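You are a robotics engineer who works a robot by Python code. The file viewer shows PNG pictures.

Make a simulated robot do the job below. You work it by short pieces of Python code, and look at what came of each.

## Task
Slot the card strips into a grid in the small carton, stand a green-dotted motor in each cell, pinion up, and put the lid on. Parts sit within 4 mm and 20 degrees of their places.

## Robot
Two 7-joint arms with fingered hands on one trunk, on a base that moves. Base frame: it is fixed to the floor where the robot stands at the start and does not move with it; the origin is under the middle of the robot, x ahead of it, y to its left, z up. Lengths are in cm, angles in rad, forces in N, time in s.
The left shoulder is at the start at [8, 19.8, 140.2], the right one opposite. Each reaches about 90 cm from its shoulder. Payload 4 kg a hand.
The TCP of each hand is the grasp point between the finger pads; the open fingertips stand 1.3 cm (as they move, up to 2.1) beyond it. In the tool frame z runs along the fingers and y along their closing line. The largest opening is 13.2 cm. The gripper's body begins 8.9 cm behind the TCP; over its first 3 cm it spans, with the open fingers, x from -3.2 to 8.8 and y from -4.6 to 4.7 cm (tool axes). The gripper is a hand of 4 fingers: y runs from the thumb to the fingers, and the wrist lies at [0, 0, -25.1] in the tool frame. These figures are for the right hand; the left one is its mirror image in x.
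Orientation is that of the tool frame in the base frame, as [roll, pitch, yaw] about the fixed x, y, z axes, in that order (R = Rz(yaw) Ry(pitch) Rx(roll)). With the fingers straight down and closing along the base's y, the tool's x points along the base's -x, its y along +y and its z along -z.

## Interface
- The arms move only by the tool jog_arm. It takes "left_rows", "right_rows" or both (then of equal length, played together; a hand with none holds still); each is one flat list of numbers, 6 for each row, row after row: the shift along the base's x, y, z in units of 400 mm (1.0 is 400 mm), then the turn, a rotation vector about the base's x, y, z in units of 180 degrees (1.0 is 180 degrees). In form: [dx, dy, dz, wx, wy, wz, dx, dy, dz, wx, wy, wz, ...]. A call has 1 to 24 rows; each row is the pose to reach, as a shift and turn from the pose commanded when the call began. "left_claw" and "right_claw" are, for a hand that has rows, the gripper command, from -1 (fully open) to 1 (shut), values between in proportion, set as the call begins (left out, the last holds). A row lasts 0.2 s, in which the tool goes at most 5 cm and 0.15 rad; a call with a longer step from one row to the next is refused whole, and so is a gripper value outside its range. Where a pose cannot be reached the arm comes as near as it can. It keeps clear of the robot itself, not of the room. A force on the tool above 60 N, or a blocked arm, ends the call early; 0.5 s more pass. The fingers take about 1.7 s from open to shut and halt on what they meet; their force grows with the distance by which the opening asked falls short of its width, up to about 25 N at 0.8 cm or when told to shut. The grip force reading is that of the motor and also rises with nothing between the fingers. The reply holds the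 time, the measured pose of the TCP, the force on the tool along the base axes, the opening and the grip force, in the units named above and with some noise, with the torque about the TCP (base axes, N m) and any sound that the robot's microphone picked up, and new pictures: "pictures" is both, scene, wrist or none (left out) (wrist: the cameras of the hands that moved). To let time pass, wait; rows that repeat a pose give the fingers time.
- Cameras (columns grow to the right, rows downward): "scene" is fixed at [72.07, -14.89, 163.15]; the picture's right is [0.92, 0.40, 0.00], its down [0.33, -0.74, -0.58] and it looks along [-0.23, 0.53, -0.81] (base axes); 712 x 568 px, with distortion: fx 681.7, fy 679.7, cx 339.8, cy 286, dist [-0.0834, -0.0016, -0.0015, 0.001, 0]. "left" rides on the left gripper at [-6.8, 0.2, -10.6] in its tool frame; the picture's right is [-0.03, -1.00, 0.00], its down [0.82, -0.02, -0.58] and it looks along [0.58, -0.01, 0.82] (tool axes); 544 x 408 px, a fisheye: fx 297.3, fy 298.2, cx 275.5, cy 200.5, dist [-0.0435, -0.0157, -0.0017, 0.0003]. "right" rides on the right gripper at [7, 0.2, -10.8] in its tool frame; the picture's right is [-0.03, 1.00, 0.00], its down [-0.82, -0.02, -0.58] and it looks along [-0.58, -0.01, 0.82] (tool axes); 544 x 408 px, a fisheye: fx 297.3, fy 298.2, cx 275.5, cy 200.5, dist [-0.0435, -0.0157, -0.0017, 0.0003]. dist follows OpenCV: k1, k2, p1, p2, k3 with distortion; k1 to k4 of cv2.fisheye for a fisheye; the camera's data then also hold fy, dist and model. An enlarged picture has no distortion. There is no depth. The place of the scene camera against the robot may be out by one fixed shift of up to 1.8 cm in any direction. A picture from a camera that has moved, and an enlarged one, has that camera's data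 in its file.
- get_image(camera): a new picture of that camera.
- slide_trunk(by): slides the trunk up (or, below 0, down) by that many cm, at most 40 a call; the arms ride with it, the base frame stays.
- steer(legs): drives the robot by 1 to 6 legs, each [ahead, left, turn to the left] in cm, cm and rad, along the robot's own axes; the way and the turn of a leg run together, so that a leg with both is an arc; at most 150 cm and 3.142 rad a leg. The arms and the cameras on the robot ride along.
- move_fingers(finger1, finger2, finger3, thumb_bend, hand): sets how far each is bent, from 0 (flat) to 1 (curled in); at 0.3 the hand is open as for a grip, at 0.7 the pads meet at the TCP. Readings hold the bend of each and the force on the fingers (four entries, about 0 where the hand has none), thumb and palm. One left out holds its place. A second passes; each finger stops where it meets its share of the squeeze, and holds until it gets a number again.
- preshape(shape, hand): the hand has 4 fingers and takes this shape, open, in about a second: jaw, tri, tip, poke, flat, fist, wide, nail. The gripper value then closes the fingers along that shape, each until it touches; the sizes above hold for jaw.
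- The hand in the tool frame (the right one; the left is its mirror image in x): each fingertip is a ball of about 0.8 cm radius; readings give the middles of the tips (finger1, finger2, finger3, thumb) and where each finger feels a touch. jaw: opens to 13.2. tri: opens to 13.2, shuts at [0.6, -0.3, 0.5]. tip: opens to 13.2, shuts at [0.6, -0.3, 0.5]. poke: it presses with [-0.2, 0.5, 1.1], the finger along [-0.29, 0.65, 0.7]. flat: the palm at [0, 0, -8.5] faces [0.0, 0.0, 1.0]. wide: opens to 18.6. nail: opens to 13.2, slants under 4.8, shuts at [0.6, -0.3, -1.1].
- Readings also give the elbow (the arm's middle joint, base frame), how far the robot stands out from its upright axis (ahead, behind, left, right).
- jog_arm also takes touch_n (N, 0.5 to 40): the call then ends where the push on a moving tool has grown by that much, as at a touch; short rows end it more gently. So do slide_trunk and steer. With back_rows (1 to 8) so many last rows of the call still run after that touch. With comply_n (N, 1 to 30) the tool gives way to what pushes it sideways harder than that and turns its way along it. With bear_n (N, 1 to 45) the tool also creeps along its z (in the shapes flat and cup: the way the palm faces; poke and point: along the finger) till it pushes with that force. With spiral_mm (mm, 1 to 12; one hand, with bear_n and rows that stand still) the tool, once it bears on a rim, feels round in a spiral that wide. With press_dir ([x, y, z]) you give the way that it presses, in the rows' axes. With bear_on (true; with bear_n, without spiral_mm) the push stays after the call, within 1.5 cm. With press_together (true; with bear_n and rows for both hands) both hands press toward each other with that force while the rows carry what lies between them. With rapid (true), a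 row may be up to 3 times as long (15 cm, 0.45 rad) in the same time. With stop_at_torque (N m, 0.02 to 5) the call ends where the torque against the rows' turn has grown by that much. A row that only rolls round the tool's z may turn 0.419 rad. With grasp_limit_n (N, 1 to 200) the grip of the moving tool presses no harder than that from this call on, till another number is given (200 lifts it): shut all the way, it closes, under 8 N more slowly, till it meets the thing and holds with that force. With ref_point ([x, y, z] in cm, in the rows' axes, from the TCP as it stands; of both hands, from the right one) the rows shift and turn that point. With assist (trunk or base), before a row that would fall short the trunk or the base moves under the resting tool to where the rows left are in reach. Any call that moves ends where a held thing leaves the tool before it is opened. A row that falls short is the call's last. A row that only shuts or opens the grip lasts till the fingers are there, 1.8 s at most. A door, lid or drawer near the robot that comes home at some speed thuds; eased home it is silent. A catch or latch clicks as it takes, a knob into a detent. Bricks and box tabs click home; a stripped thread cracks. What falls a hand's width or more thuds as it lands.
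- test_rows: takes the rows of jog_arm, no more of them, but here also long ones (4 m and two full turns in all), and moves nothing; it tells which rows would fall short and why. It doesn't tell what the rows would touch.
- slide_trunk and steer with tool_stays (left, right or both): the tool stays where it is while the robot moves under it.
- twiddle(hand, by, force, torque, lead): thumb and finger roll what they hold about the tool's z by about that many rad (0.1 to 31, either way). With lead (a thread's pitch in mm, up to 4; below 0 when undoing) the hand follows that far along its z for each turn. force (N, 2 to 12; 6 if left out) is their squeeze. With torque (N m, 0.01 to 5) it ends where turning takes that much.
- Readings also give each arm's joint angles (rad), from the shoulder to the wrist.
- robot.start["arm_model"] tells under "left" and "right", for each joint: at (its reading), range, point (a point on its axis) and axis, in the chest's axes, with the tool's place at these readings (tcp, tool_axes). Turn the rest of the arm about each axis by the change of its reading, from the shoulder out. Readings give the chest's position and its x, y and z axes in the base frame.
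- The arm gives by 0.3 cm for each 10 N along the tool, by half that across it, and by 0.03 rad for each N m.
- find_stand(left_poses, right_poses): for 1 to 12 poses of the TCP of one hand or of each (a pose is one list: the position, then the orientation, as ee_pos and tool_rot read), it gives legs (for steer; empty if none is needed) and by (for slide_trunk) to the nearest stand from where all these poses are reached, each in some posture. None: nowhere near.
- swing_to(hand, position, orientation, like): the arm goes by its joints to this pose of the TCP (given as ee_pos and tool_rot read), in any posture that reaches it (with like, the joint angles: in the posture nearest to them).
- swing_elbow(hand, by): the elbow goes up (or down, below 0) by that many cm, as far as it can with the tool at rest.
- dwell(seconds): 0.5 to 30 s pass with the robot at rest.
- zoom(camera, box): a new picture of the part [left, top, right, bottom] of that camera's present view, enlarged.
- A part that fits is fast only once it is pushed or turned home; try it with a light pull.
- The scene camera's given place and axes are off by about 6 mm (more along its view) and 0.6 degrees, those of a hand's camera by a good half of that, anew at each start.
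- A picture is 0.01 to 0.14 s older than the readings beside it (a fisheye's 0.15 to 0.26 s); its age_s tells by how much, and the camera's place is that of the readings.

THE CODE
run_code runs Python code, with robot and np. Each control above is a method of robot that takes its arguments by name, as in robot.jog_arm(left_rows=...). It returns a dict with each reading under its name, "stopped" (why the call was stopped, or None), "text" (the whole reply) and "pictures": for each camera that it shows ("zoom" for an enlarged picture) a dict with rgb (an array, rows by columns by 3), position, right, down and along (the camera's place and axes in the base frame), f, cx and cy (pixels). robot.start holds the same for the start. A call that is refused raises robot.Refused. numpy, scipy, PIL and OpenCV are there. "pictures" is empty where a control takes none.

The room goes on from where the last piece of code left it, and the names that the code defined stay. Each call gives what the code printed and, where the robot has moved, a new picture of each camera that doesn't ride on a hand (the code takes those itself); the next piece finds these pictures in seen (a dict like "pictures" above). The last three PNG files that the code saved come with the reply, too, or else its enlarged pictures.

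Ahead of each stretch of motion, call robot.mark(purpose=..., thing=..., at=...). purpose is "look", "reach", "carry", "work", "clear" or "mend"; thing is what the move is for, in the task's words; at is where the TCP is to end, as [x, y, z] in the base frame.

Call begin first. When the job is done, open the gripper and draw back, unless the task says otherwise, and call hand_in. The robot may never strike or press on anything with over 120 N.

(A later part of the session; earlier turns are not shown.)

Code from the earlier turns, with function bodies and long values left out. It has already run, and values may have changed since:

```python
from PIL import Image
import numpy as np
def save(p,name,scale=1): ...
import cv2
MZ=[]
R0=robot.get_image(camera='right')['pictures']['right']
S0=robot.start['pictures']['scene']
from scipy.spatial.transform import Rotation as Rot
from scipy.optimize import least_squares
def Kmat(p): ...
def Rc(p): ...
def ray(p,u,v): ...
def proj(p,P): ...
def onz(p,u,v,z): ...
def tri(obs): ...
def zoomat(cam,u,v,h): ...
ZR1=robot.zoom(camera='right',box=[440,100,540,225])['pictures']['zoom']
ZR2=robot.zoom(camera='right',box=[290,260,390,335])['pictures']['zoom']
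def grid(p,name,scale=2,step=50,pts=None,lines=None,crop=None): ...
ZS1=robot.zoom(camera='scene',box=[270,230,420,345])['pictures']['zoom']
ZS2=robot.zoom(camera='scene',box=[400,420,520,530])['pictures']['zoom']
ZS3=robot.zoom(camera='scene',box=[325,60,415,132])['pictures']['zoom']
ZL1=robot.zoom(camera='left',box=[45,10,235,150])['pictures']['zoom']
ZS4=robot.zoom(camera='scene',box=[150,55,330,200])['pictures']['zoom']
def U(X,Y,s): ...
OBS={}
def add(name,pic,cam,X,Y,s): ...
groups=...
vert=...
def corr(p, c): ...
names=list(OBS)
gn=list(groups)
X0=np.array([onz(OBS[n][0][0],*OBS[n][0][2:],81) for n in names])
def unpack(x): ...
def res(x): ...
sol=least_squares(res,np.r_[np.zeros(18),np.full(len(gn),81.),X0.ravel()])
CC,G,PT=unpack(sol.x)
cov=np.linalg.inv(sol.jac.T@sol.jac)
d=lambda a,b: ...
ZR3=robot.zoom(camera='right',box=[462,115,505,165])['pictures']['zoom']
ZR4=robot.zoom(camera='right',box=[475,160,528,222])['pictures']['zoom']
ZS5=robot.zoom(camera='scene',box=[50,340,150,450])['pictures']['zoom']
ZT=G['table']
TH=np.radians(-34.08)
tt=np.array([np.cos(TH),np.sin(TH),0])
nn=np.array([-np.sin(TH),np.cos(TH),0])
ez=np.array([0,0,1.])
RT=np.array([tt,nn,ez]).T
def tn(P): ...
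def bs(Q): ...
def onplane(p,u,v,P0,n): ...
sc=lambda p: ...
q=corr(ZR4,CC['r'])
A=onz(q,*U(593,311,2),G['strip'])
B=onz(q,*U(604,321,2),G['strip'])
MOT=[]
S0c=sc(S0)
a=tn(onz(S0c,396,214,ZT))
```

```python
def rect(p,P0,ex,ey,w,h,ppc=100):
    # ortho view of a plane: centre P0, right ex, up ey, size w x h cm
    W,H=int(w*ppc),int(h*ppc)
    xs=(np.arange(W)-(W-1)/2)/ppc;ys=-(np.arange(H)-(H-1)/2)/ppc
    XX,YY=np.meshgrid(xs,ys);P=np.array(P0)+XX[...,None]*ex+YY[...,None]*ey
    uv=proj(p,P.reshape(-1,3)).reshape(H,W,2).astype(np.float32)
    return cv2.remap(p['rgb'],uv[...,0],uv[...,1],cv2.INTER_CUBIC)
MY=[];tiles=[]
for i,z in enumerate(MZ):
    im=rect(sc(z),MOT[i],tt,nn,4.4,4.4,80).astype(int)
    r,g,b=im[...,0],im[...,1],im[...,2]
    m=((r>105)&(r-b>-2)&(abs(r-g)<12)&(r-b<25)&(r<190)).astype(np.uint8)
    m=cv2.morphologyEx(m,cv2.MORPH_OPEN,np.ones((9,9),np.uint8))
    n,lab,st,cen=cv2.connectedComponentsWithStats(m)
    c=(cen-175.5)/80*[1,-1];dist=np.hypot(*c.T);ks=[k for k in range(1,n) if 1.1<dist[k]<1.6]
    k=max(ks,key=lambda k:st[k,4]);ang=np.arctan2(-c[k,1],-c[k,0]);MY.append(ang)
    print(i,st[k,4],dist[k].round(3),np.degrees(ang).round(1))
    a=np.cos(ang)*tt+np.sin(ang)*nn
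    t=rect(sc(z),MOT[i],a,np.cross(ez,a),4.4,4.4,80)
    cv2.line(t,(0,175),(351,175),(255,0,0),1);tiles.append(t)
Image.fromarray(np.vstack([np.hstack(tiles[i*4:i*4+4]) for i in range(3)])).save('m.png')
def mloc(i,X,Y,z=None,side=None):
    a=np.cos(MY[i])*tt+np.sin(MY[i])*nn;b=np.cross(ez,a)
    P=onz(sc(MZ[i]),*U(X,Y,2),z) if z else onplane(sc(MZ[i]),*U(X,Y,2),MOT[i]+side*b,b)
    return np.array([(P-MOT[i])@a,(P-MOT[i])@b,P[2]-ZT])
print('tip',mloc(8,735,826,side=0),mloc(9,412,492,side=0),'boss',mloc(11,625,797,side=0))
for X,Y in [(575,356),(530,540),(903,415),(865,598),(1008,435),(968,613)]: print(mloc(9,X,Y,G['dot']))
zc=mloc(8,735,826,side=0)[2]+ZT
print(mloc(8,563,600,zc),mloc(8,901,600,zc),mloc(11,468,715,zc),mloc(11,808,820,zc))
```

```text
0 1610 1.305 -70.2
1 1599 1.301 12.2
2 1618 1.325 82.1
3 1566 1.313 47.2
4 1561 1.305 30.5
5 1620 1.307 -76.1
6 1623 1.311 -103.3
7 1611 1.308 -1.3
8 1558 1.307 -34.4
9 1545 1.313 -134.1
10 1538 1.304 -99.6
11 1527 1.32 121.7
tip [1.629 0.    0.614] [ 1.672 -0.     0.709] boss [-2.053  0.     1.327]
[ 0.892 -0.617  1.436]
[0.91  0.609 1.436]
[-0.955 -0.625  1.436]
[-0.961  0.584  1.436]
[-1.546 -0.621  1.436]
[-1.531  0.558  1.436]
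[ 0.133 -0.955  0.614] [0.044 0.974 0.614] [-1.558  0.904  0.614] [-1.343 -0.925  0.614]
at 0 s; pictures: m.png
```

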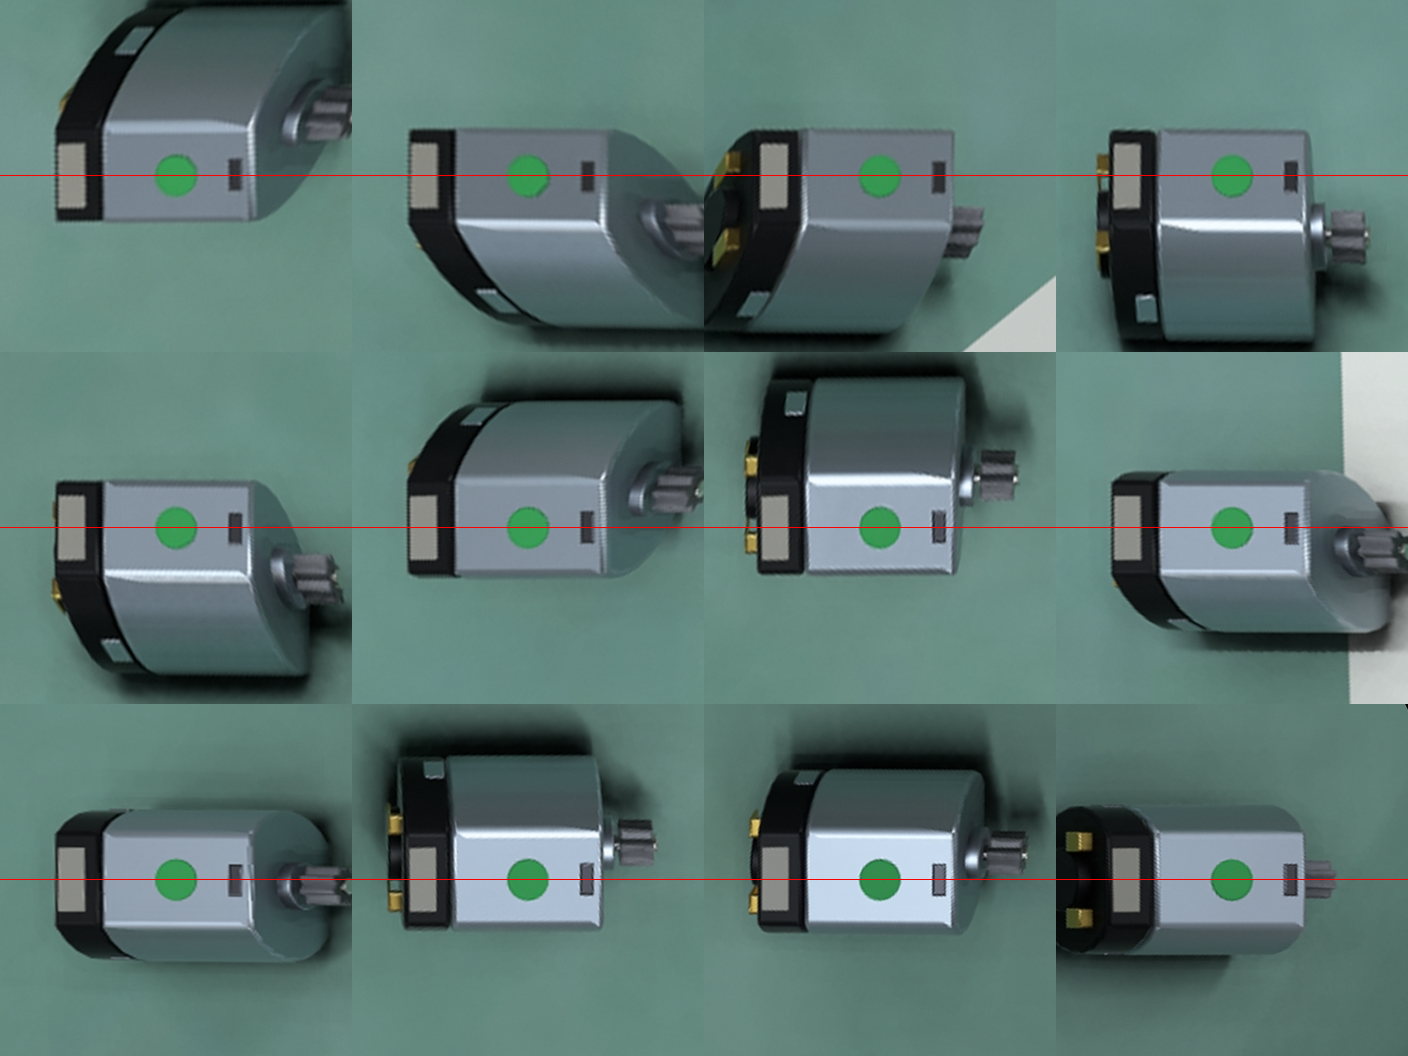

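```python
AM=robot.start['arm_model']
def mk(h):
    m=AM[h];ax=np.array(m['axis'],float);ax/=np.linalg.norm(ax,axis=1)[:,None]
    R0_=np.array(m['tool_axes'],float).T;u,_,v=np.linalg.svd(R0_)
    return dict(at=np.array(m['at']),lo=np.array(m['range'])[:,0],hi=np.array(m['range'])[:,1],pt=np.array(m['point'],float),ax=ax,tcp=np.array(m['tcp'],float),R=u@v)
ARM={h:mk(h) for h in ('left','right')}
def rodr(a,th):
    K=np.array([[0,-a[2],a[1]],[a[2],0,-a[0]],[-a[1],a[0],0]]);return np.eye(3)+np.sin(th)*K+(1-np.cos(th))*K@K
def fk(q,h='right'):
    m=ARM[h];R=np.eye(3);p=np.zeros(3);pts=[];axs=[]
    for i in range(7):
        pts.append(R@m['pt'][i]+p);axs.append(R@m['ax'][i])
        Ri=rodr(m['ax'][i],q[i]-m['at'][i]);p=p+R@(m['pt'][i]-Ri@m['pt'][i]);R=R@Ri
    return R@m['tcp']+p,R@m['R'],np.array(pts),np.array(axs)
def ik(P,R,q0,h='right',it=60,marg=0.03):
    m=ARM[h];q=np.array(q0,float);lo=m['lo']+marg;hi=m['hi']-marg
    for k in range(it):
        p,Rr,pts,axs=fk(q,h);e=np.r_[P-p,25*Rot.from_matrix(R@Rr.T).as_rotvec()]
        if np.linalg.norm(e)<0.02: break
        J=np.vstack([np.cross(axs,p-pts).T,25*axs.T]);w=np.ones(7)
        for _ in range(3):
            Jw=J*w;dq=w*(Jw.T@np.linalg.solve(Jw@Jw.T+1.0*np.eye(6),e))
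            bad=((q<=lo+1e-6)&(dq<0))|((q>=hi-1e-6)&(dq>0))
            if not bad.any(): break
            w[bad]=0
        dq*=min(1,0.4/max(1e-9,abs(dq).max()));q=np.clip(q+dq,lo,hi)
    return q,np.linalg.norm(e)
def Rz(a): return Rot.from_euler('z',a).as_matrix()
def toolR(xaz,tilt):
    # tn frame; fingers down with tool x at azimuth xaz; tilt>0 leans the wrist toward +x (camera side goes down)
    x=np.array([np.cos(xaz),np.sin(xaz),0]);z=np.array([0,0,-1.])
    z2=np.cos(tilt)*z-np.sin(tilt)*x;x2=np.cos(tilt)*x+np.sin(tilt)*z
    return np.array([x2,np.cross(z2,x2),z2]).T
def tochest(P,R,st):
    C=Rz(st[2]);return C.T@(np.array(P)-[st[0],st[1],st[3]]),C.T@R
rng=np.random.default_rng(0)
def allik(P,R,st,n=12,h='right'):
    Pc,Rcc=tochest(P,R,st);out=[];m=ARM[h]
    for k in range(n):
        q,e=ik(Pc,Rcc,rng.uniform(m['lo'],m['hi']),h)
        if e<0.1: out.append(q)
    return out
q0=ARM['right']['at'];p,R,pts,axs=fk(np.zeros(7));print(p,R,pts,axs,sep='\n')
D=np.radians
st=(15,15,D(90),128)
for nme,P,R in [('place camup',[51.5,55.8,84],toolR(D(90),D(-70))),('place camdown',[51.5,55.8,84],toolR(D(-90),D(50))),('strip pick x+t',[18.5,55,81.5],toolR(0,0)),('strip pick x-t',[18.5,55,81.5],toolR(D(180),0)),('long place x+t',[51.5,55.8,82],toolR(0,0)),('long place x-t',[51.5,55.8,82],toolR(D(180),0)),('short -n',[51.5,55.8,82],toolR(D(-90),0)),('short +n',[51.5,55.8,82],toolR(D(90),0))]:
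    print(nme)
    for q in sorted(allik(P,R,st),key=lambda q:q[5]): print('  ',q.round(2))
```

```text
[  7.951 -19.809 -89.245]
[[-0.     1.     0.001]
 [ 1.     0.     0.001]
 [ 0.001  0.001 -1.   ]]
[[  7.85  -19.91   10.01 ]
 [  7.86  -19.9     0.   ]
 [  7.879 -19.887 -16.794]
 [ 11.499 -19.866 -33.588]
 [  7.91  -19.857 -43.359]
 [  7.929 -19.836 -64.105]
 [  7.93  -19.825 -71.105]]
[[ 0.001  0.001 -1.   ]
 [-0.    -1.    -0.001]
 [-0.    -1.    -0.001]
 [-0.    -1.    -0.001]
 [ 0.001  0.001 -1.   ]
 [ 0.001 -0.865 -0.501]
 [ 0.001  0.001 -1.   ]]
place camup
   [ 1.06 -0.72  0.51  1.72 -2.28  1.26  2.91]
   [ 1.06 -0.39 -0.12  2.09 -2.33  1.29  2.97]
place camdown
   [ 0.88 -0.26 -0.21  2.32  1.11 -1.52 -2.02]
   [ 0.88 -0.96  1.01  1.58  1.09 -1.31 -2.24]
   [ 0.88 -0.82  0.78  1.74 -2.83  1.38  0.19]
strip pick x+t
   [-0.47 -0.21  0.63  1.56  1.08 -2.62 -1.59]
   [-0.47 -0.07  0.37  1.73  1.94  2.76 -0.73]
strip pick x-t
   [-0.47 -0.45  1.1   1.2   0.87 -2.35  1.35]
   [-0.47 -0.59  1.41  0.92  2.39  2.16  2.86]
   [-0.47 -0.26  0.72  1.5   2.1   2.57  2.57]
   [-0.47 -0.09  0.41  1.71  1.96  2.74  2.43]
long place x+t
   [ 0.47 -0.21  0.68  1.51  1.08 -2.62 -2.53]
   [ 0.47 -0.45  1.16  1.12  2.28  2.33 -1.33]
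long place x-t
   [ 0.47 -0.1   0.48  1.64  1.17 -2.73  0.71]
   [ 0.47 -0.21  0.7   1.49  1.07 -2.61  0.6 ]
   [ 0.47 -0.3   0.86  1.37  0.99 -2.51  0.52]
   [ 0.47 -0.49  1.26  1.03  0.82 -2.27  0.35]
   [ 0.47 -0.22  0.71  1.48  2.08  2.6   1.61]
   [ 0.47 -0.15  0.57  1.59  2.01  2.68  1.54]
short -n
   [ 0.47 -0.58  1.46  0.83  0.74 -2.13 -1.3 ]
   [ 0.47 -0.25  0.76  1.45  2.1   2.57  0.06]
short +n
   [ 0.47 -0.06  0.41  1.69  1.21 -2.77  2.32]
   [ 0.47 -0.21  0.69  1.5   1.07 -2.61  2.18]
   [ 0.47 -0.54  1.38  0.92  0.77 -2.19  1.87]
   [ 0.47 -0.43  1.13  1.15  2.27  2.35 -2.91]
at 0 s; pictures: none, as the robot has not moved
```

```python
def ikall(P,R,st,h='right',phis=np.radians(np.arange(-80,45,4))):
    # closed form over forearm pitch: returns all solutions
    Pc,Rcc=tochest(P,R,st);W=Pc-25.1*Rcc[:,2];S=np.array([7.86,-19.9,0]);d=W-S
    out=[]
    az=np.arctan2(d[1],d[0]);r=np.hypot(d[0],d[1]);q1=-az
    if abs(q1)>1.8675: return out
    l1=16.8;l2=np.hypot(3.6,16.8);b2=np.arctan2(3.6,16.8);l3=np.hypot(3.6,30.5);b3=np.arctan2(-3.6,30.5)
    for ph in phis:
        A=ph+np.pi/2   # sum q2+q3+q4
        e=np.array([r-l3*np.sin(A+b3),-d[2]-l3*np.cos(A+b3)]);L=np.hypot(*e)
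        c=(L*L-l1*l1-l2*l2)/(2*l1*l2)
        if abs(c)>1: continue
        for sg in (1,-1):
            g=sg*np.arccos(c);q2=np.arctan2(e[0],e[1])-np.arctan2(l2*np.sin(g),l1+l2*np.cos(g));q3=g-b2;q4=A-q2-q3
            if not(-1.152<q2<2.164 and -0.454<q3<1.658 and 0.035<q4<2.566): continue
            F=Rz(az)@rodr(np.array([0,-1.,0]),A)
            M=F.T@Rcc@np.array([[0,1,0],[1,0,0],[0,0,-1.]]).T
            z=np.array([0,0,-1.]);k=np.array([0,-0.866,-0.5]);v=M@z
            c6=(v@z-0.25)/0.75
            if abs(c6)>1: continue
            for s6 in (1,-1):
                q6=s6*np.arccos(c6)
                if abs(q6)>2.862: continue
                w=rodr(k,q6)@z;q5=-(np.arctan2(v[1],v[0])-np.arctan2(w[1],w[0]));q5=(q5+np.pi)%(2*np.pi)-np.pi
                N=(rodr(z,q5)@rodr(k,q6)).T@M;q7=-np.arctan2(N[1,0],N[0,0])
                if abs(q5)<2.862 and abs(q7)<3.0: out.append(np.array([q1,q2,q3,q4,q5,q6,q7]))
    return out
def margin(q): m=ARM['right'];return min((q-m['lo']).min(),(m['hi']-q).min())
def best(P,R,st,s6):
    c=[q for q in ikall(P,R,st) if np.sign(q[5])==s6]
    return max(c,key=margin) if c else None
q=best([51.5,55.8,84],toolR(D(90),D(-70)),st,-1);print(q);p,R,_,_=fk(q);print(p,tochest([51.5,55.8,84],toolR(D(90),D(-70)),st)[0],Rot.from_matrix(R.T@tochest([51.5,55.8,84],toolR(D(90),D(-70)),st)[1]).magnitude())
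MT=[tn(m) for m in MOT]
def poses(al):
    Ps={}
    for i in range(12):
        a=np.array([np.cos(MY[i]),np.sin(MY[i]),0]);Ps['m%d'%i]=(MT[i]+0.6*a-[0,0,0.1],toolR(MY[i],al))
    Ps['pl1']=([55,57.8,83.8],toolR(D(92),al-D(90)));Ps['pl2']=([48,53.8,83.8],toolR(D(92),al-D(90)))
    Ps['L']=([18.5,51.3,81.5],toolR(D(180),0));Ps['S']=([18.5,68.7,81.5],toolR(D(180),0));Ps['Lp']=([51.5,55.8,82],toolR(D(182),0));Ps['Sp']=([51.5,55.8,82],toolR(D(-88),0))
    Ps['lid']=([-15.1,86.2,81.5],toolR(D(-70.6),0))
    return Ps
import itertools,time
t0=time.time()
for al in (D(20),):
  Ps=poses(al);print(list(Ps))
  for tc,nc,zc in itertools.product((-15,-8,0,8),(12,20,28),(120,130,140)):
    st=(tc,nc,D(90),zc);ms=[]
    for k,(P,R) in Ps.items():
        q=best(P,R,st,-1);ms.append('  - ' if q is None else '%4.2f'%margin(q))
    print(tc,nc,zc,' '.join(ms))
print(time.time()-t0)
print('leg',tn(onz(S0c,207,303,0)),'leg R',tn(onz(corr(R0,CC['r']),290,132,0)))
```

```text
[ 1.058 -0.446 -0.011  2.028  1.533 -1.285  0.549]
[ 40.894 -36.471 -43.992] [ 40.8 -36.5 -44. ] 0.0011227538345515205
['m0', 'm1', 'm2', 'm3', 'm4', 'm5', 'm6', 'm7', 'm8', 'm9', 'm10', 'm11', 'pl1', 'pl2', 'L', 'S', 'Lp', 'Sp', 'lid']
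-15 12 120 0.90   -    -    -  0.33 0.73 0.45 0.33 0.53 0.63 0.65   -  0.57 0.53 0.22 0.51 0.59 0.59   - 
-15 12 130 0.78   -    -    -  0.31 0.90 0.52 0.48 0.61 0.91 0.95   -    -  0.53 0.51 0.75 0.47 0.47   - 
-15 12 140 0.62   -    -    -  0.01 0.96 0.65 0.19 0.26 0.88 0.98   -    -    -  0.85 0.69   -    -    - 
-15 20 120 0.76 0.51   -  0.09 0.17 0.62 0.25 0.13 0.37 0.63 0.57 0.53 0.42 0.35 0.18 0.32 0.51 0.51 0.40
-15 20 130 0.90   -    -  0.12 0.33 0.80 0.32 0.43 0.58 0.71 0.80   -  0.42 0.35 0.46 0.63 0.64 0.64   - 
-15 20 140 0.74   -    -    -  0.03 0.87 0.46 0.22 0.31 0.76 0.87   -    -    -  0.71 0.87 0.40 0.40   - 
-15 28 120 0.61 0.69 0.26 0.08 0.05 0.49 0.02 0.02 0.22 0.48 0.48 0.46 0.26 0.17 0.01 0.22 0.51 0.51 0.51
-15 28 130 0.74 0.72   -  0.08 0.33 0.54 0.10 0.37 0.50 0.51 0.64 0.68 0.26 0.17 0.38 0.53 0.70 0.70 0.67
-15 28 140 0.74 0.36   -  0.22 0.11 0.66 0.19 0.15 0.29 0.65 0.64 0.34   -    -  0.57 0.85 0.64 0.64 0.45
-8 12 120 0.79   -    -    -  0.42 0.74 0.49 0.32 0.50 0.58 0.57   -  0.61 0.57 0.19 0.51 0.51 0.51   - 
-8 12 130 0.59   -    -    -  0.39 0.92 0.59 0.57 0.71 0.80 0.81   -  0.61 0.57 0.51 0.75 0.75 0.75   - 
-8 12 140   -    -    -    -    -  0.96 0.69 0.38 0.41 0.90 0.91   -    -  0.57 0.85 0.63 0.56 0.56   - 
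-8 20 120 0.82   -    -  0.16 0.30 0.63 0.36 0.21 0.36 0.51 0.52 0.41 0.44 0.36 0.10 0.25 0.42 0.42   - 
-8 20 130 0.74   -    -  0.09 0.44 0.79 0.48 0.55 0.65 0.58 0.66 0.49 0.44 0.36 0.39 0.63 0.73 0.73   - 
-8 20 140 0.46   -    -    -  0.15 0.89 0.51 0.35 0.47 0.68 0.72   -    -  0.36 0.66 0.95 0.78 0.78   - 
-8 28 120 0.68 0.67 0.16 0.16 0.17 0.51 0.18 0.15 0.20 0.35 0.41 0.39 0.26 0.15 0.01 0.21 0.35 0.35 0.52
-8 28 130 0.68 0.50   -  0.16 0.46 0.56 0.34 0.43 0.58 0.43 0.52 0.63 0.26 0.15 0.31 0.51 0.63 0.63 0.60
-8 28 140 0.68   -    -  0.14 0.25 0.67 0.51 0.31 0.38 0.43 0.65 0.59   -  0.15 0.45 0.85 0.76 0.76   - 
0 12 120 0.27   -    -    -  0.51 0.74 0.52 0.41 0.50 0.55 0.61 0.43 0.68 0.64 0.18 0.48 0.38 0.38   - 
0 12 130   -    -    -    -  0.39 1.02 0.74 0.68 0.79 0.78 0.71   -  0.68 0.64 0.51 0.75 0.73 0.73   - 
0 12 140   -    -    -    -  0.04 0.84 0.81 0.50 0.60 0.84 0.76   -  0.60 0.64 0.82 0.62 0.80 0.80   - 
0 20 120 0.63   -    -  0.24 0.39 0.63 0.37 0.33 0.42 0.46 0.44 0.32 0.47 0.38 0.07 0.23 0.25 0.25   - 
0 20 130 0.47   -    -  0.05 0.54 0.89 0.57 0.67 0.75 0.53 0.50 0.56 0.47 0.38 0.38 0.63 0.63 0.63   - 
0 20 140   -    -    -    -  0.27 0.87 0.68 0.51 0.60 0.66 0.65 0.35 0.47 0.38 0.66 0.95 0.95 0.95   - 
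0 28 120 0.63 0.53   -  0.27 0.28 0.60 0.19 0.24 0.34 0.26 0.29 0.26 0.25 0.10 0.01 0.20 0.22 0.22 0.50
0 28 130 0.63   -    -  0.25 0.59 0.68 0.50 0.55 0.59 0.31 0.31 0.55 0.25 0.10 0.32 0.51 0.53 0.53   - 
0 28 140   -    -    -  0.08 0.39 0.74 0.60 0.52 0.52 0.46 0.45 0.74 0.25 0.10 0.49 0.85 0.86 0.86   - 
8 12 120   -    -    -    -  0.59 0.84 0.45 0.45 0.56 0.53 0.54 0.30 0.77 0.51 0.20 0.51 0.28 0.28   - 
8 12 130   -    -    -    -  0.40 0.90 0.77 0.78 0.87 0.76 0.61 0.46 0.77 0.65 0.51 0.75 0.63 0.63   - 
8 12 140   -    -    -    -    -  0.75 0.91 0.58 0.74 0.86 0.70   -  0.77 0.72 0.85 0.65 0.95 0.95   - 
8 20 120   -    -    -  0.21 0.52 0.72 0.37 0.40 0.42 0.37 0.35 0.29 0.52 0.41 0.13 0.27 0.22 0.22   - 
8 20 130   -    -    -    -  0.63 0.97 0.68 0.72 0.76 0.54 0.44 0.50 0.52 0.41 0.41 0.63 0.51 0.51   - 
8 20 140   -    -    -    -  0.32 0.97 0.76 0.68 0.77 0.66 0.43 0.60 0.52 0.41 0.67 0.94 0.86 0.86   - 
8 28 120   -    -    -  0.37 0.40 0.58 0.28 0.40 0.38 0.30 0.09 0.14 0.24 0.03 0.01 0.22 0.14 0.14   - 
8 28 130   -    -    -  0.24 0.69 0.79 0.52 0.62 0.58 0.31 0.22 0.47 0.24 0.03 0.34 0.51 0.51 0.51   - 
8 28 140   -    -    -  0.03 0.51 0.89 0.52 0.70 0.68 0.44 0.35 0.72 0.24 0.03 0.44 0.85 0.76 0.76   - 
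1.1134834289550781
leg [-45.365  52.921   0.   ] leg R [55.997 52.296  0.   ]
at 0 s; pictures: none, as the robot has not moved
```

```python
R0c=corr(R0,CC['r'])
print('room corner',tn(onz(R0c,318,236,0)),tn(onz(R0c,135,145,0)),tn(onz(R0c,286,220,0)))
print('poster back',tn(onz(S0c,667,350,ZT)), 'base', onz(S0c,190,480,28),onz(S0c,146,472,30))
def poses2(al):
    Ps={}
    for i in range(12):
        a=np.array([np.cos(MY[i]),np.sin(MY[i]),0]);Ps['m%d'%i]=(MT[i]+0.6*a-[0,0,0.1],toolR(MY[i],D(-15) if i in(2,3,11) else al))
    Ps['pl1']=([55,57.8,83.8],toolR(D(92),al-D(90)));Ps['pl2']=([48,53.8,83.8],toolR(D(92),al-D(90)))
    Ps['L']=([18.5,51.3,81.5],toolR(D(180),0));Ps['S']=([18.5,68.7,81.5],toolR(D(180),0));Ps['Lp']=([51.5,55.8,82],toolR(D(182),0));Ps['Sp']=([51.5,55.8,82],toolR(D(-88),0))
    Ps['lid']=([-15.1,86.2,81.5],toolR(D(-70.6),0))
    return Ps
Ps=poses2(D(30));out=[]
for tc,nc,hd,zc in itertools.product((-14,-10,-6,-2),(18,22,26),(70,80,90),(122,126,130,134)):
    st=(tc,nc,D(hd),zc);ms=[]
    for k,(P,R) in Ps.items():
        q=best(P,R,st,-1);ms.append(-1 if q is None else margin(q))
    out.append((np.sum(np.minimum(ms,0.5)),tc,nc,hd,zc,ms))
print(list(Ps))
for o in sorted(out,key=lambda o:-o[0])[:20]: print(o[1:5],' '.join('%5.2f'%m for m in o[5]))
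grid(robot.zoom(camera='scene',box=[0,340,240,568])['pictures']['zoom'],'z1.png',1)
grid(robot.zoom(camera='scene',box=[512,250,712,568])['pictures']['zoom'],'z2.png',1)
```

```text
room corner [93.953 95.404  0.   ] [95.728 -3.02   0.   ] [94.057 75.92   0.   ]
poster back [52.716 93.271 79.591] base [24.921 14.957 28.   ] [16.523 12.144 30.   ]
['m0', 'm1', 'm2', 'm3', 'm4', 'm5', 'm6', 'm7', 'm8', 'm9', 'm10', 'm11', 'pl1', 'pl2', 'L', 'S', 'Lp', 'Sp', 'lid']
(-14, 26, 80, 126)  0.60  0.43  0.60  0.01  0.34  0.58  0.19  0.33  0.52  0.50  0.63  0.71  0.59  0.51  0.28  0.49  0.63  0.63  0.51
(-14, 26, 80, 130)  0.60  0.36  0.64  0.03  0.34  0.68  0.23  0.39  0.55  0.48  0.74  0.72  0.59  0.51  0.38  0.63  0.75  0.75  0.29
(-10, 26, 80, 126)  0.56  0.41  0.52  0.01  0.37  0.59  0.32  0.38  0.55  0.48  0.54  0.73  0.60  0.52  0.24  0.46  0.63  0.63  0.23
(-14, 22, 90, 126)  0.79  0.43  0.62  0.02  0.33  0.59  0.20  0.34  0.55  0.52  0.66  0.71  0.42  0.35  0.30  0.51  0.63  0.63  0.51
(-14, 26, 90, 130)  0.71  0.52  0.64  0.04  0.33  0.50  0.18  0.35  0.52  0.46  0.60  0.79  0.34  0.26  0.38  0.56  0.75  0.75  0.55
(-14, 26, 90, 134)  0.71  0.37  0.68  0.06  0.33  0.65  0.23  0.35  0.52  0.44  0.60  0.78  0.34  0.26  0.48  0.75  0.75  0.75  0.45
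(-6, 26, 90, 130)  0.64  0.39  0.48  0.06  0.45  0.56  0.36  0.48  0.57  0.29  0.46  0.80  0.35  0.25  0.34  0.53  0.63  0.63  0.35
(-14, 22, 90, 130)  0.79  0.35  0.66  0.05  0.33  0.70  0.17  0.37  0.55  0.52  0.73  0.77  0.42  0.35  0.40  0.63  0.75  0.75  0.30
(-6, 26, 90, 126)  0.64  0.46  0.45  0.17  0.41  0.53  0.31  0.38  0.51  0.31  0.48  0.63  0.35  0.25  0.22  0.38  0.51  0.51  0.48
(-14, 26, 80, 122)  0.60  0.55  0.56  0.04  0.21  0.62  0.19  0.18  0.37  0.50  0.67  0.60  0.59  0.51  0.19  0.35  0.51  0.51  0.57
(-10, 26, 80, 122)  0.56  0.45  0.48  0.14  0.24  0.63  0.28  0.24  0.44  0.40  0.57  0.62  0.60  0.52  0.14  0.32  0.51  0.51  0.35
(-14, 22, 90, 122)  0.79  0.55  0.58  0.01  0.23  0.64  0.18  0.19  0.42  0.54  0.71  0.63  0.42  0.35  0.21  0.38  0.51  0.51  0.57
(-10, 26, 90, 126)  0.67  0.59  0.53  0.06  0.35  0.52  0.17  0.30  0.47  0.32  0.53  0.70  0.34  0.25  0.22  0.38  0.59  0.59  0.55
(-14, 26, 90, 126)  0.71  0.65  0.60  0.00  0.25  0.51  0.09  0.30  0.46  0.46  0.60  0.68  0.34  0.26  0.22  0.40  0.63  0.63  0.70
(-10, 22, 90, 122)  0.75  0.45  0.51  0.11  0.23  0.64  0.24  0.21  0.43  0.44  0.60  0.62  0.43  0.35  0.16  0.34  0.51  0.51  0.34
(-10, 26, 90, 130)  0.67  0.50  0.56 -1.00  0.36  0.51  0.29  0.42  0.55  0.43  0.56  0.81  0.34  0.25  0.38  0.54  0.72  0.72  0.43
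(-10, 26, 90, 134)  0.67  0.34  0.59 -1.00  0.36  0.66  0.32  0.42  0.55  0.45  0.65  0.86  0.34  0.25  0.47  0.72  0.78  0.78  0.42
(-10, 26, 90, 122)  0.67  0.67  0.49  0.23  0.21  0.54  0.18  0.15  0.35  0.32  0.56  0.59  0.34  0.25  0.08  0.23  0.47  0.47  0.63
(-6, 26, 90, 122)  0.64  0.54  0.41  0.25  0.27  0.56  0.32  0.30  0.35  0.31  0.40  0.50  0.35  0.25  0.06  0.22  0.38  0.38  0.62
(-10, 22, 90, 126)  0.75  0.39  0.55 -1.00  0.36  0.60  0.32  0.35  0.54  0.49  0.56  0.73  0.43  0.35  0.25  0.48  0.63  0.63  0.29
at 0 s; pictures: z1.png, z2.png
```

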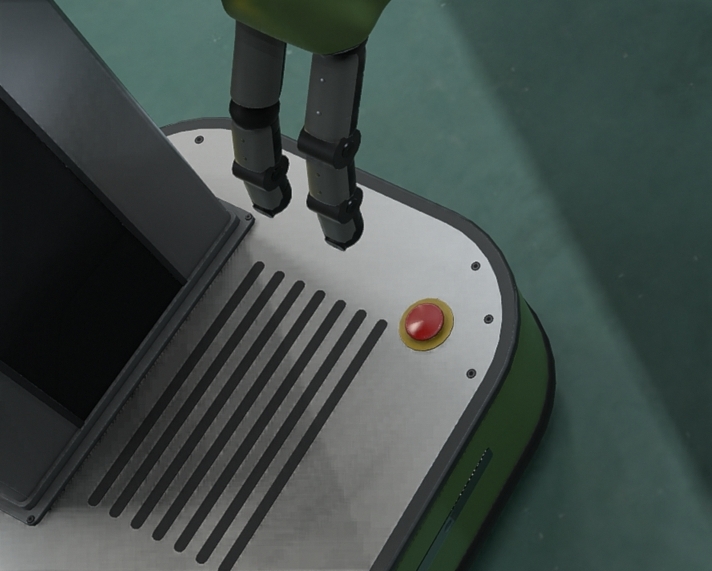

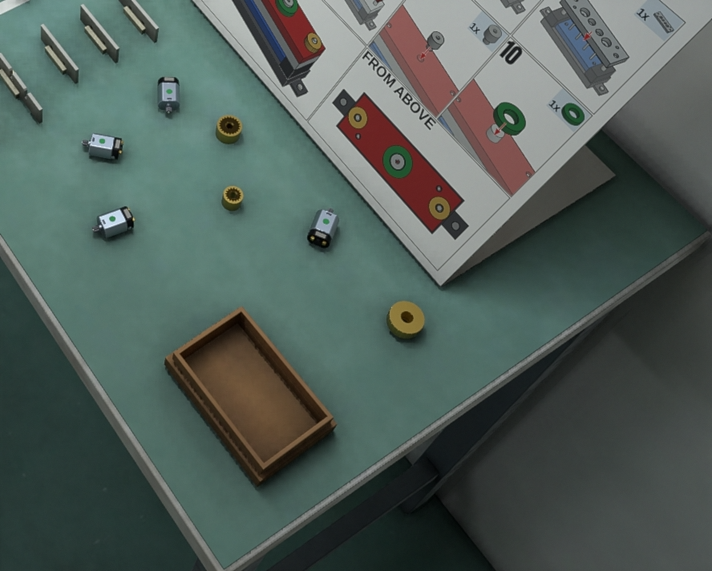

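```python
from scipy.ndimage import gaussian_filter1d
LAST=robot.start
def Rtool(r,h='right'): return Rot.from_euler('xyz',r[h+'_tool_rot']).as_matrix()
def pose(r=None,h='right'):
    r=r or LAST;return tn(r[h+'_ee_pos']),RT.T@Rtool(r,h)
def mkR(az,tilt,roll=0.): return toolR(az,tilt)@Rot.from_euler('x',roll).as_matrix()
def angs(R,near=0.):
    x=R[:,0];az=np.arctan2(x[1],x[0]);tilt=np.arcsin(x[2])
    az=near+(az-near+np.pi)%(2*np.pi)-np.pi
    M=toolR(az,tilt).T@R;return np.array([az,tilt,np.arctan2(M[2,1],M[1,1])])
def show(r=None):
    r=r or LAST;P,R=pose(r)
    print('t=%.1f'%r['clock'],'stop',r['stopped'],'| P',P.round(2),'ang',np.degrees(angs(R)).round(1),'F',tn(r['right_force']).round(1),'w',r['right_grip_width'],'ff',r['right_finger forces'],'q',np.round(r['right_joint angles'],2))
def do(f,**k):
    global LAST
    LAST=f(**k);show();return LAST
goal=bs([-7,24,0])[:2];th=D(86)+TH
v=Rz(-th/2)[:2,:2]@goal/np.sinc(th/2/np.pi);print(v,th)
hand_end=np.r_[goal,0]+Rz(th)@[37.8,6.5,100.4]
robot.mark(purpose='reach',thing='card strips',at=[float(x) for x in hand_end])
r=do(robot.steer,legs=[[float(v[0]),float(v[1]),float(th)]]);print(r['text'])
```

```text
[17.904 18.683] 0.906174947635456
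t=2.9 stop None | P [-10.09  62.66 100.46] ang [-94.7   0.1   0.1] F [-0.4 -0.3 -0.2] w 13.2 ff [0.0, 0.1, 0.1, 0.0, 0.0, 0.1] q [-0.72 -0.18  0.98  1.26  1.84  2.86  1.  ]
clock: 2.9
left_ee_pos: [-18.12, 66.48, 103.16]
left_tool_rot: [-3.138, -0.004, -2.246]
left_force: [-0.5, -0.4, -0.3]
left_ft_torque: [-0.04, 0.01, 0.02]
left_grip_width: 13.16
left_gripper_force: 0.1
left_shape: jaw
left_bend: [0.3, 0.3, 0.3, 0.3]
left_finger forces: [0.0, 0.0, 0.1, 0.0, 0.1, 0.0]
left_fingertips: [[-1.76, 7.44, 0.41], [1.85, 7.43, 0.51], [1.85, -7.41, 0.43], [-1.76, -7.44, 0.47]]
left_joint angles: [1.25, -0.827, 1.452, 1.431, 1.859, 2.848, 2.18]
left_elbow: [-2.74, 42.35, 117.08]
right_ee_pos: [26.75, 57.55, 100.46]
right_tool_rot: [-3.14, -0.002, -2.247]
right_force: [-0.5, 0.0, -0.2]
right_ft_torque: [0.0, -0.01, -0.03]
right_grip_width: 13.2
right_gripper_force: 0.0
right_shape: jaw
right_bend: [0.3, 0.3, 0.3, 0.3]
right_finger forces: [0.0, 0.1, 0.1, 0.0, 0.0, 0.1]
right_fingertips: [[1.75, 7.38, 0.45], [-1.81, 7.37, 0.49], [-1.84, -7.33, 0.48], [1.82, -7.38, 0.49]]
right_joint angles: [-0.719, -0.182, 0.977, 1.264, 1.845, 2.861, 0.995]
right_elbow: [27.81, 28.88, 114.2]
trunk travel left (down, up): [-81.1, 2.9]
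robot x, y, heading: [7.92, 23.64, 0.897]
stands out: [44.1, 27.5, 55.6, 30.2]
chest position: [8.05, 23.49, 140.2]
chest axes: [[0.6247, 0.7808, -0.0003], [-0.7808, 0.6247, 0.0001], [0.0002, 0.0002, 1.0]]
at 3 s; pictures: scene
```

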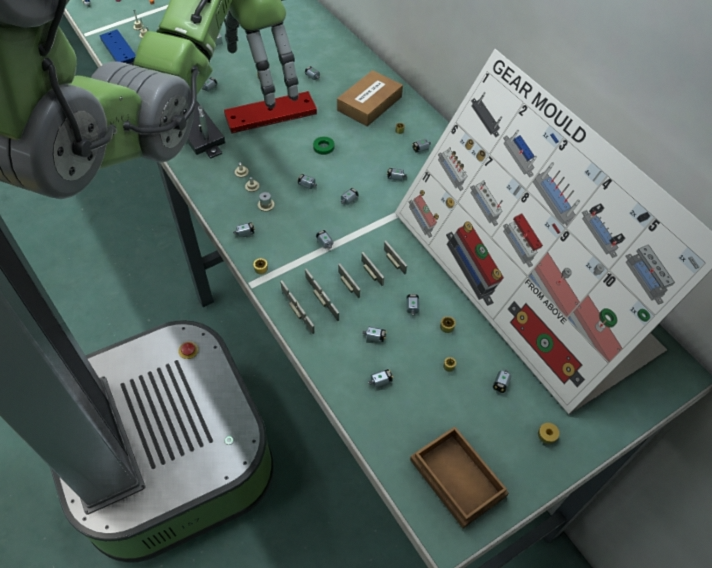

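```python
def zr(box,cam='right'): return robot.zoom(camera=cam,box=[float(b) for b in box])['pictures']['zoom']
CAL={}
CAL['a']=dict(r=LAST,full=robot.get_image(camera='right')['pictures']['right'],z=[zr([130,20,430,320]),zr([300,120,480,300]),zr([80,60,260,240])])
def path(wps,ref=np.zeros(3),smooth=0.12,vmax=4.0,wmax=0.14,nmin=2,ease=True):
    # wps: rows of (t,n,z,az,tilt,roll) for a point 'ref' of the tool; returns tool poses
    W=np.array(wps,float);seg=np.maximum(np.linalg.norm(np.diff(W[:,:3],axis=0),axis=1)/vmax,np.linalg.norm(np.diff(W[:,3:],axis=0),axis=1)/wmax)+1e-6
    s=np.r_[0,np.cumsum(seg)];N=400;ss=np.linspace(0,s[-1],N)
    X=np.array([np.interp(ss,s,W[:,k]) for k in range(6)]).T
    if len(W)>2 and smooth>0:
        sig=min(smooth*N, 0.45*min(seg[0],seg[-1])/s[-1]*N)
        Xp=np.vstack([2*X[0]-X[:0:-1],X,2*X[-1]-X[-2::-1]]);X=gaussian_filter1d(Xp,max(sig,0.5),axis=0)[N-1:2*N-1]
    Rs=[mkR(*x[3:]) for x in X];Ps=np.array([x[:3]-R@ref for x,R in zip(X,Rs)])
    rr=Rot.from_matrix(np.array(Rs));dw=(rr[1:]*rr[:-1].inv()).magnitude()
    c=np.r_[0,np.cumsum(np.maximum(np.linalg.norm(np.diff(Ps,axis=0),axis=1)/vmax,dw/wmax)+1e-9)]
    n=max(nmin,int(np.ceil(c[-1]))+(2 if ease and c[-1]>1.5 else 0))
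    w=np.ones(n)
    if ease and n>=4: w[0]=0.55;w[-1]=0.3;w[-2]=0.7
    u=np.cumsum(w)/w.sum()*c[-1];idx=np.interp(u,c,np.arange(N))
    out=[]
    for i in idx:
        k=min(int(i),N-2);f=i-k;x=X[k]*(1-f)+X[k+1]*f;R=mkR(*x[3:]);out.append((x[:3]-R@ref,R))
    return out
def rows(ps,P0,R0_):
    o=[]
    for P,R in ps: o+=list(bs(P-P0)/40)+list(bs(Rot.from_matrix(R@R0_.T).as_rotvec())/np.pi)
    return [float(x) for x in o]
AZ=D(-94.7)
def cur(ref=np.zeros(3)):
    global AZ
    P,R=pose();a=angs(R,AZ);AZ=a[0];return np.r_[P+R@ref,a]
def claw(w): return float(np.clip(1-2*w/13.2,-1,1))
def move(wps,ref=np.zeros(3),w=None,test=False,pk={},**kw):
    global AZ
    c=cur(ref);ps=path([c]+[list(x)+[0]*(6-len(x)) for x in wps],ref,**pk);P0,R0_=pose()
    if test:
        print(len(ps),robot.test_rows(right_rows=rows(ps[:24] if len(ps)<=24 else [ps[int(i)] for i in np.linspace(0,len(ps)-1,24)],P0,R0_))['text']);return ps
    if w is not None: kw['right_claw']=claw(w)
    nch=int(np.ceil(len(ps)/24));i0=0
    for j in range(nch):
        i1=int(round(len(ps)*(j+1)/nch));r=do(robot.jog_arm,right_rows=rows(ps[i0:i1],P0,R0_),**kw)
        P0,R0_=ps[i1-1];i0=i1
        if r['stopped']: print(r['text']);break
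    AZ=angs(pose()[1],angs(ps[-1][1],wps[-1][3])[0])[0]
    return r
def mark(p,thing,at): robot.mark(purpose=p,thing=thing,at=[float(x) for x in bs(np.array(at[:3],float))])
move([[18.0,55.5,100.5,D(-180),0]],test=True)
mark('reach','long card strip',[18.0,55.5,88.5])
r=do(robot.preshape,shape='nail',hand='right');print(r['right_fingertips'],r['right_bend'])
r=move([[18.0,55.5,100.5,D(-180),0]],w=2.0);print(r['right_fingertips'],r['right_bend'])
CAL['b']=dict(r=LAST,full=robot.get_image(camera='right')['pictures']['right'],z=[zr([130,20,430,320])])
grid(CAL['a']['full'],'z1.png',2);grid(CAL['b']['full'],'z2.png',2)
```

```text
13 every row is in reach
right fingertips at the last pose, as now bent (base frame): [[48.6, 43.0, 100.0], [51.6, 41.0, 100.0], [43.3, 28.7, 100.0], [40.3, 30.7, 100.0]]
t=3.8 stop None | P [-10.12  62.83 100.37] ang [-94.7   0.1   0.1] F [ 0.5 -0.5  0.1] w 13.2 ff [0.0, 0.0, 0.0, 0.1, 0.0, 0.0] q [-0.72 -0.18  0.98  1.26  1.85  2.86  1.  ]
[[1.75, 7.38, 0.45], [-1.81, 7.37, 0.49], [-1.84, -7.33, 0.48], [1.82, -7.38, 0.49]] [0.3, 0.3, 0.3, 0.3]
t=6.7 stop None | P [ 17.92  55.3  100.52] ang [-179.9   -0.     0.1] F [-0.4 -0.1 -0.3] w 1.93 ff [0.0, 0.0, 0.0, 0.0, 0.0, 0.1] q [ 0.08 -0.82  1.17  1.72  1.83  2.88  1.66]
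[[1.85, 1.69, -1.12], [-1.71, 1.72, -1.13], [-1.87, -1.81, -1.13], [1.81, -1.83, -1.1]] [0.7, 0.7, 0.7, 0.53]
at 7 s; pictures: scene, z1.png, z2.png
```

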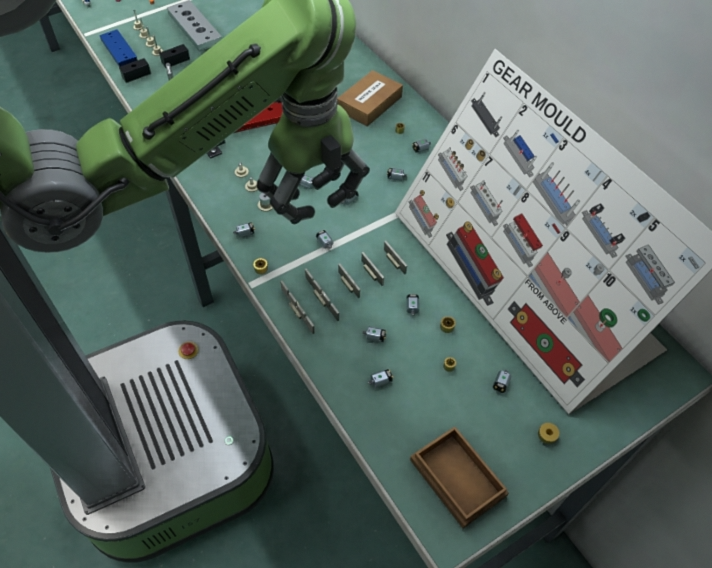

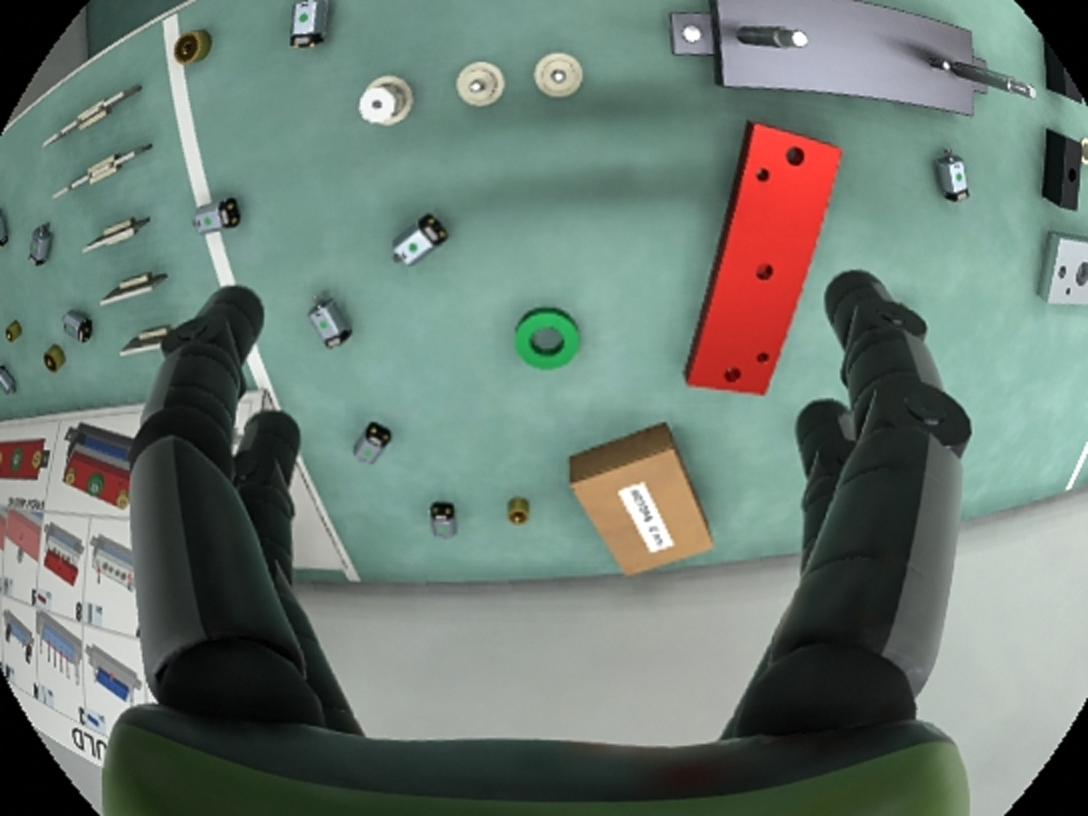

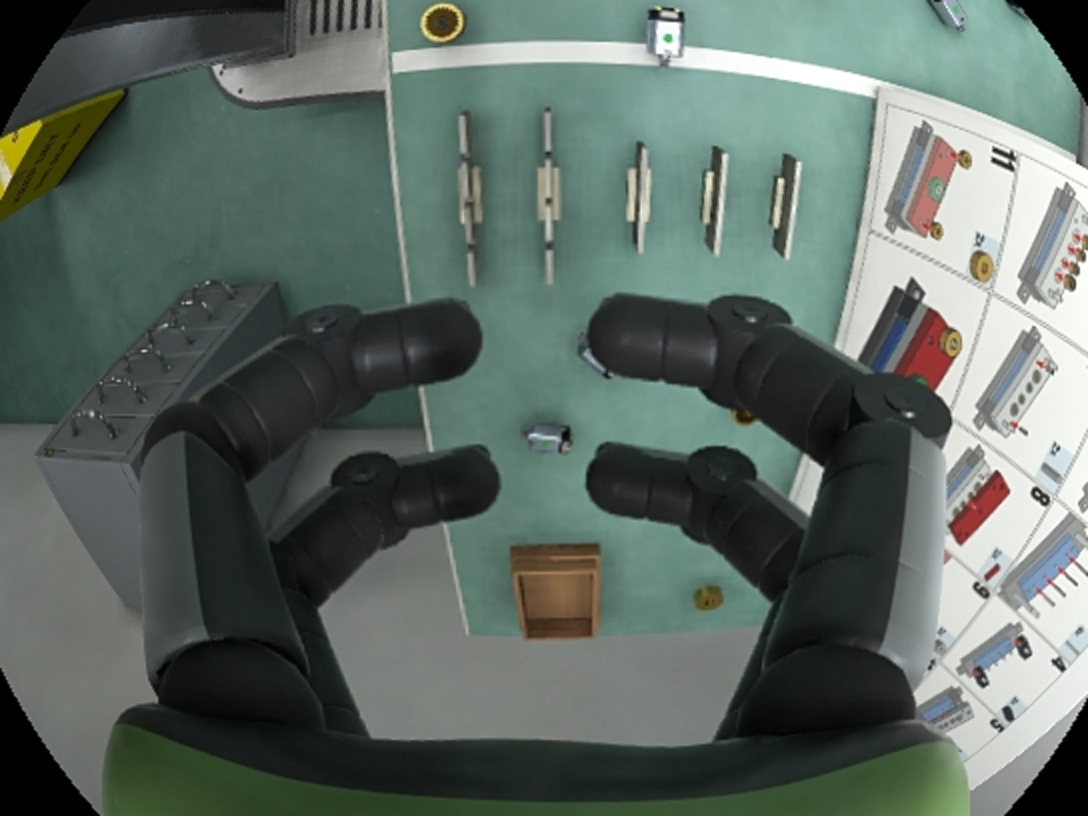

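```python
a=zr([150,120,410,300]);grid(a,'z1.png',2)
b=zr([250,120,380,230],'scene');grid(b,'z2.png',2)
CAL['b']['z'].append(zr([210,0,410,150]));CAL['b']['z'].append(zr([235,255,365,330]))
grid(CAL['b']['z'][1],'z3.png',2)
```

```text
at 7 s; pictures: z1.png, z2.png, z3.png
```

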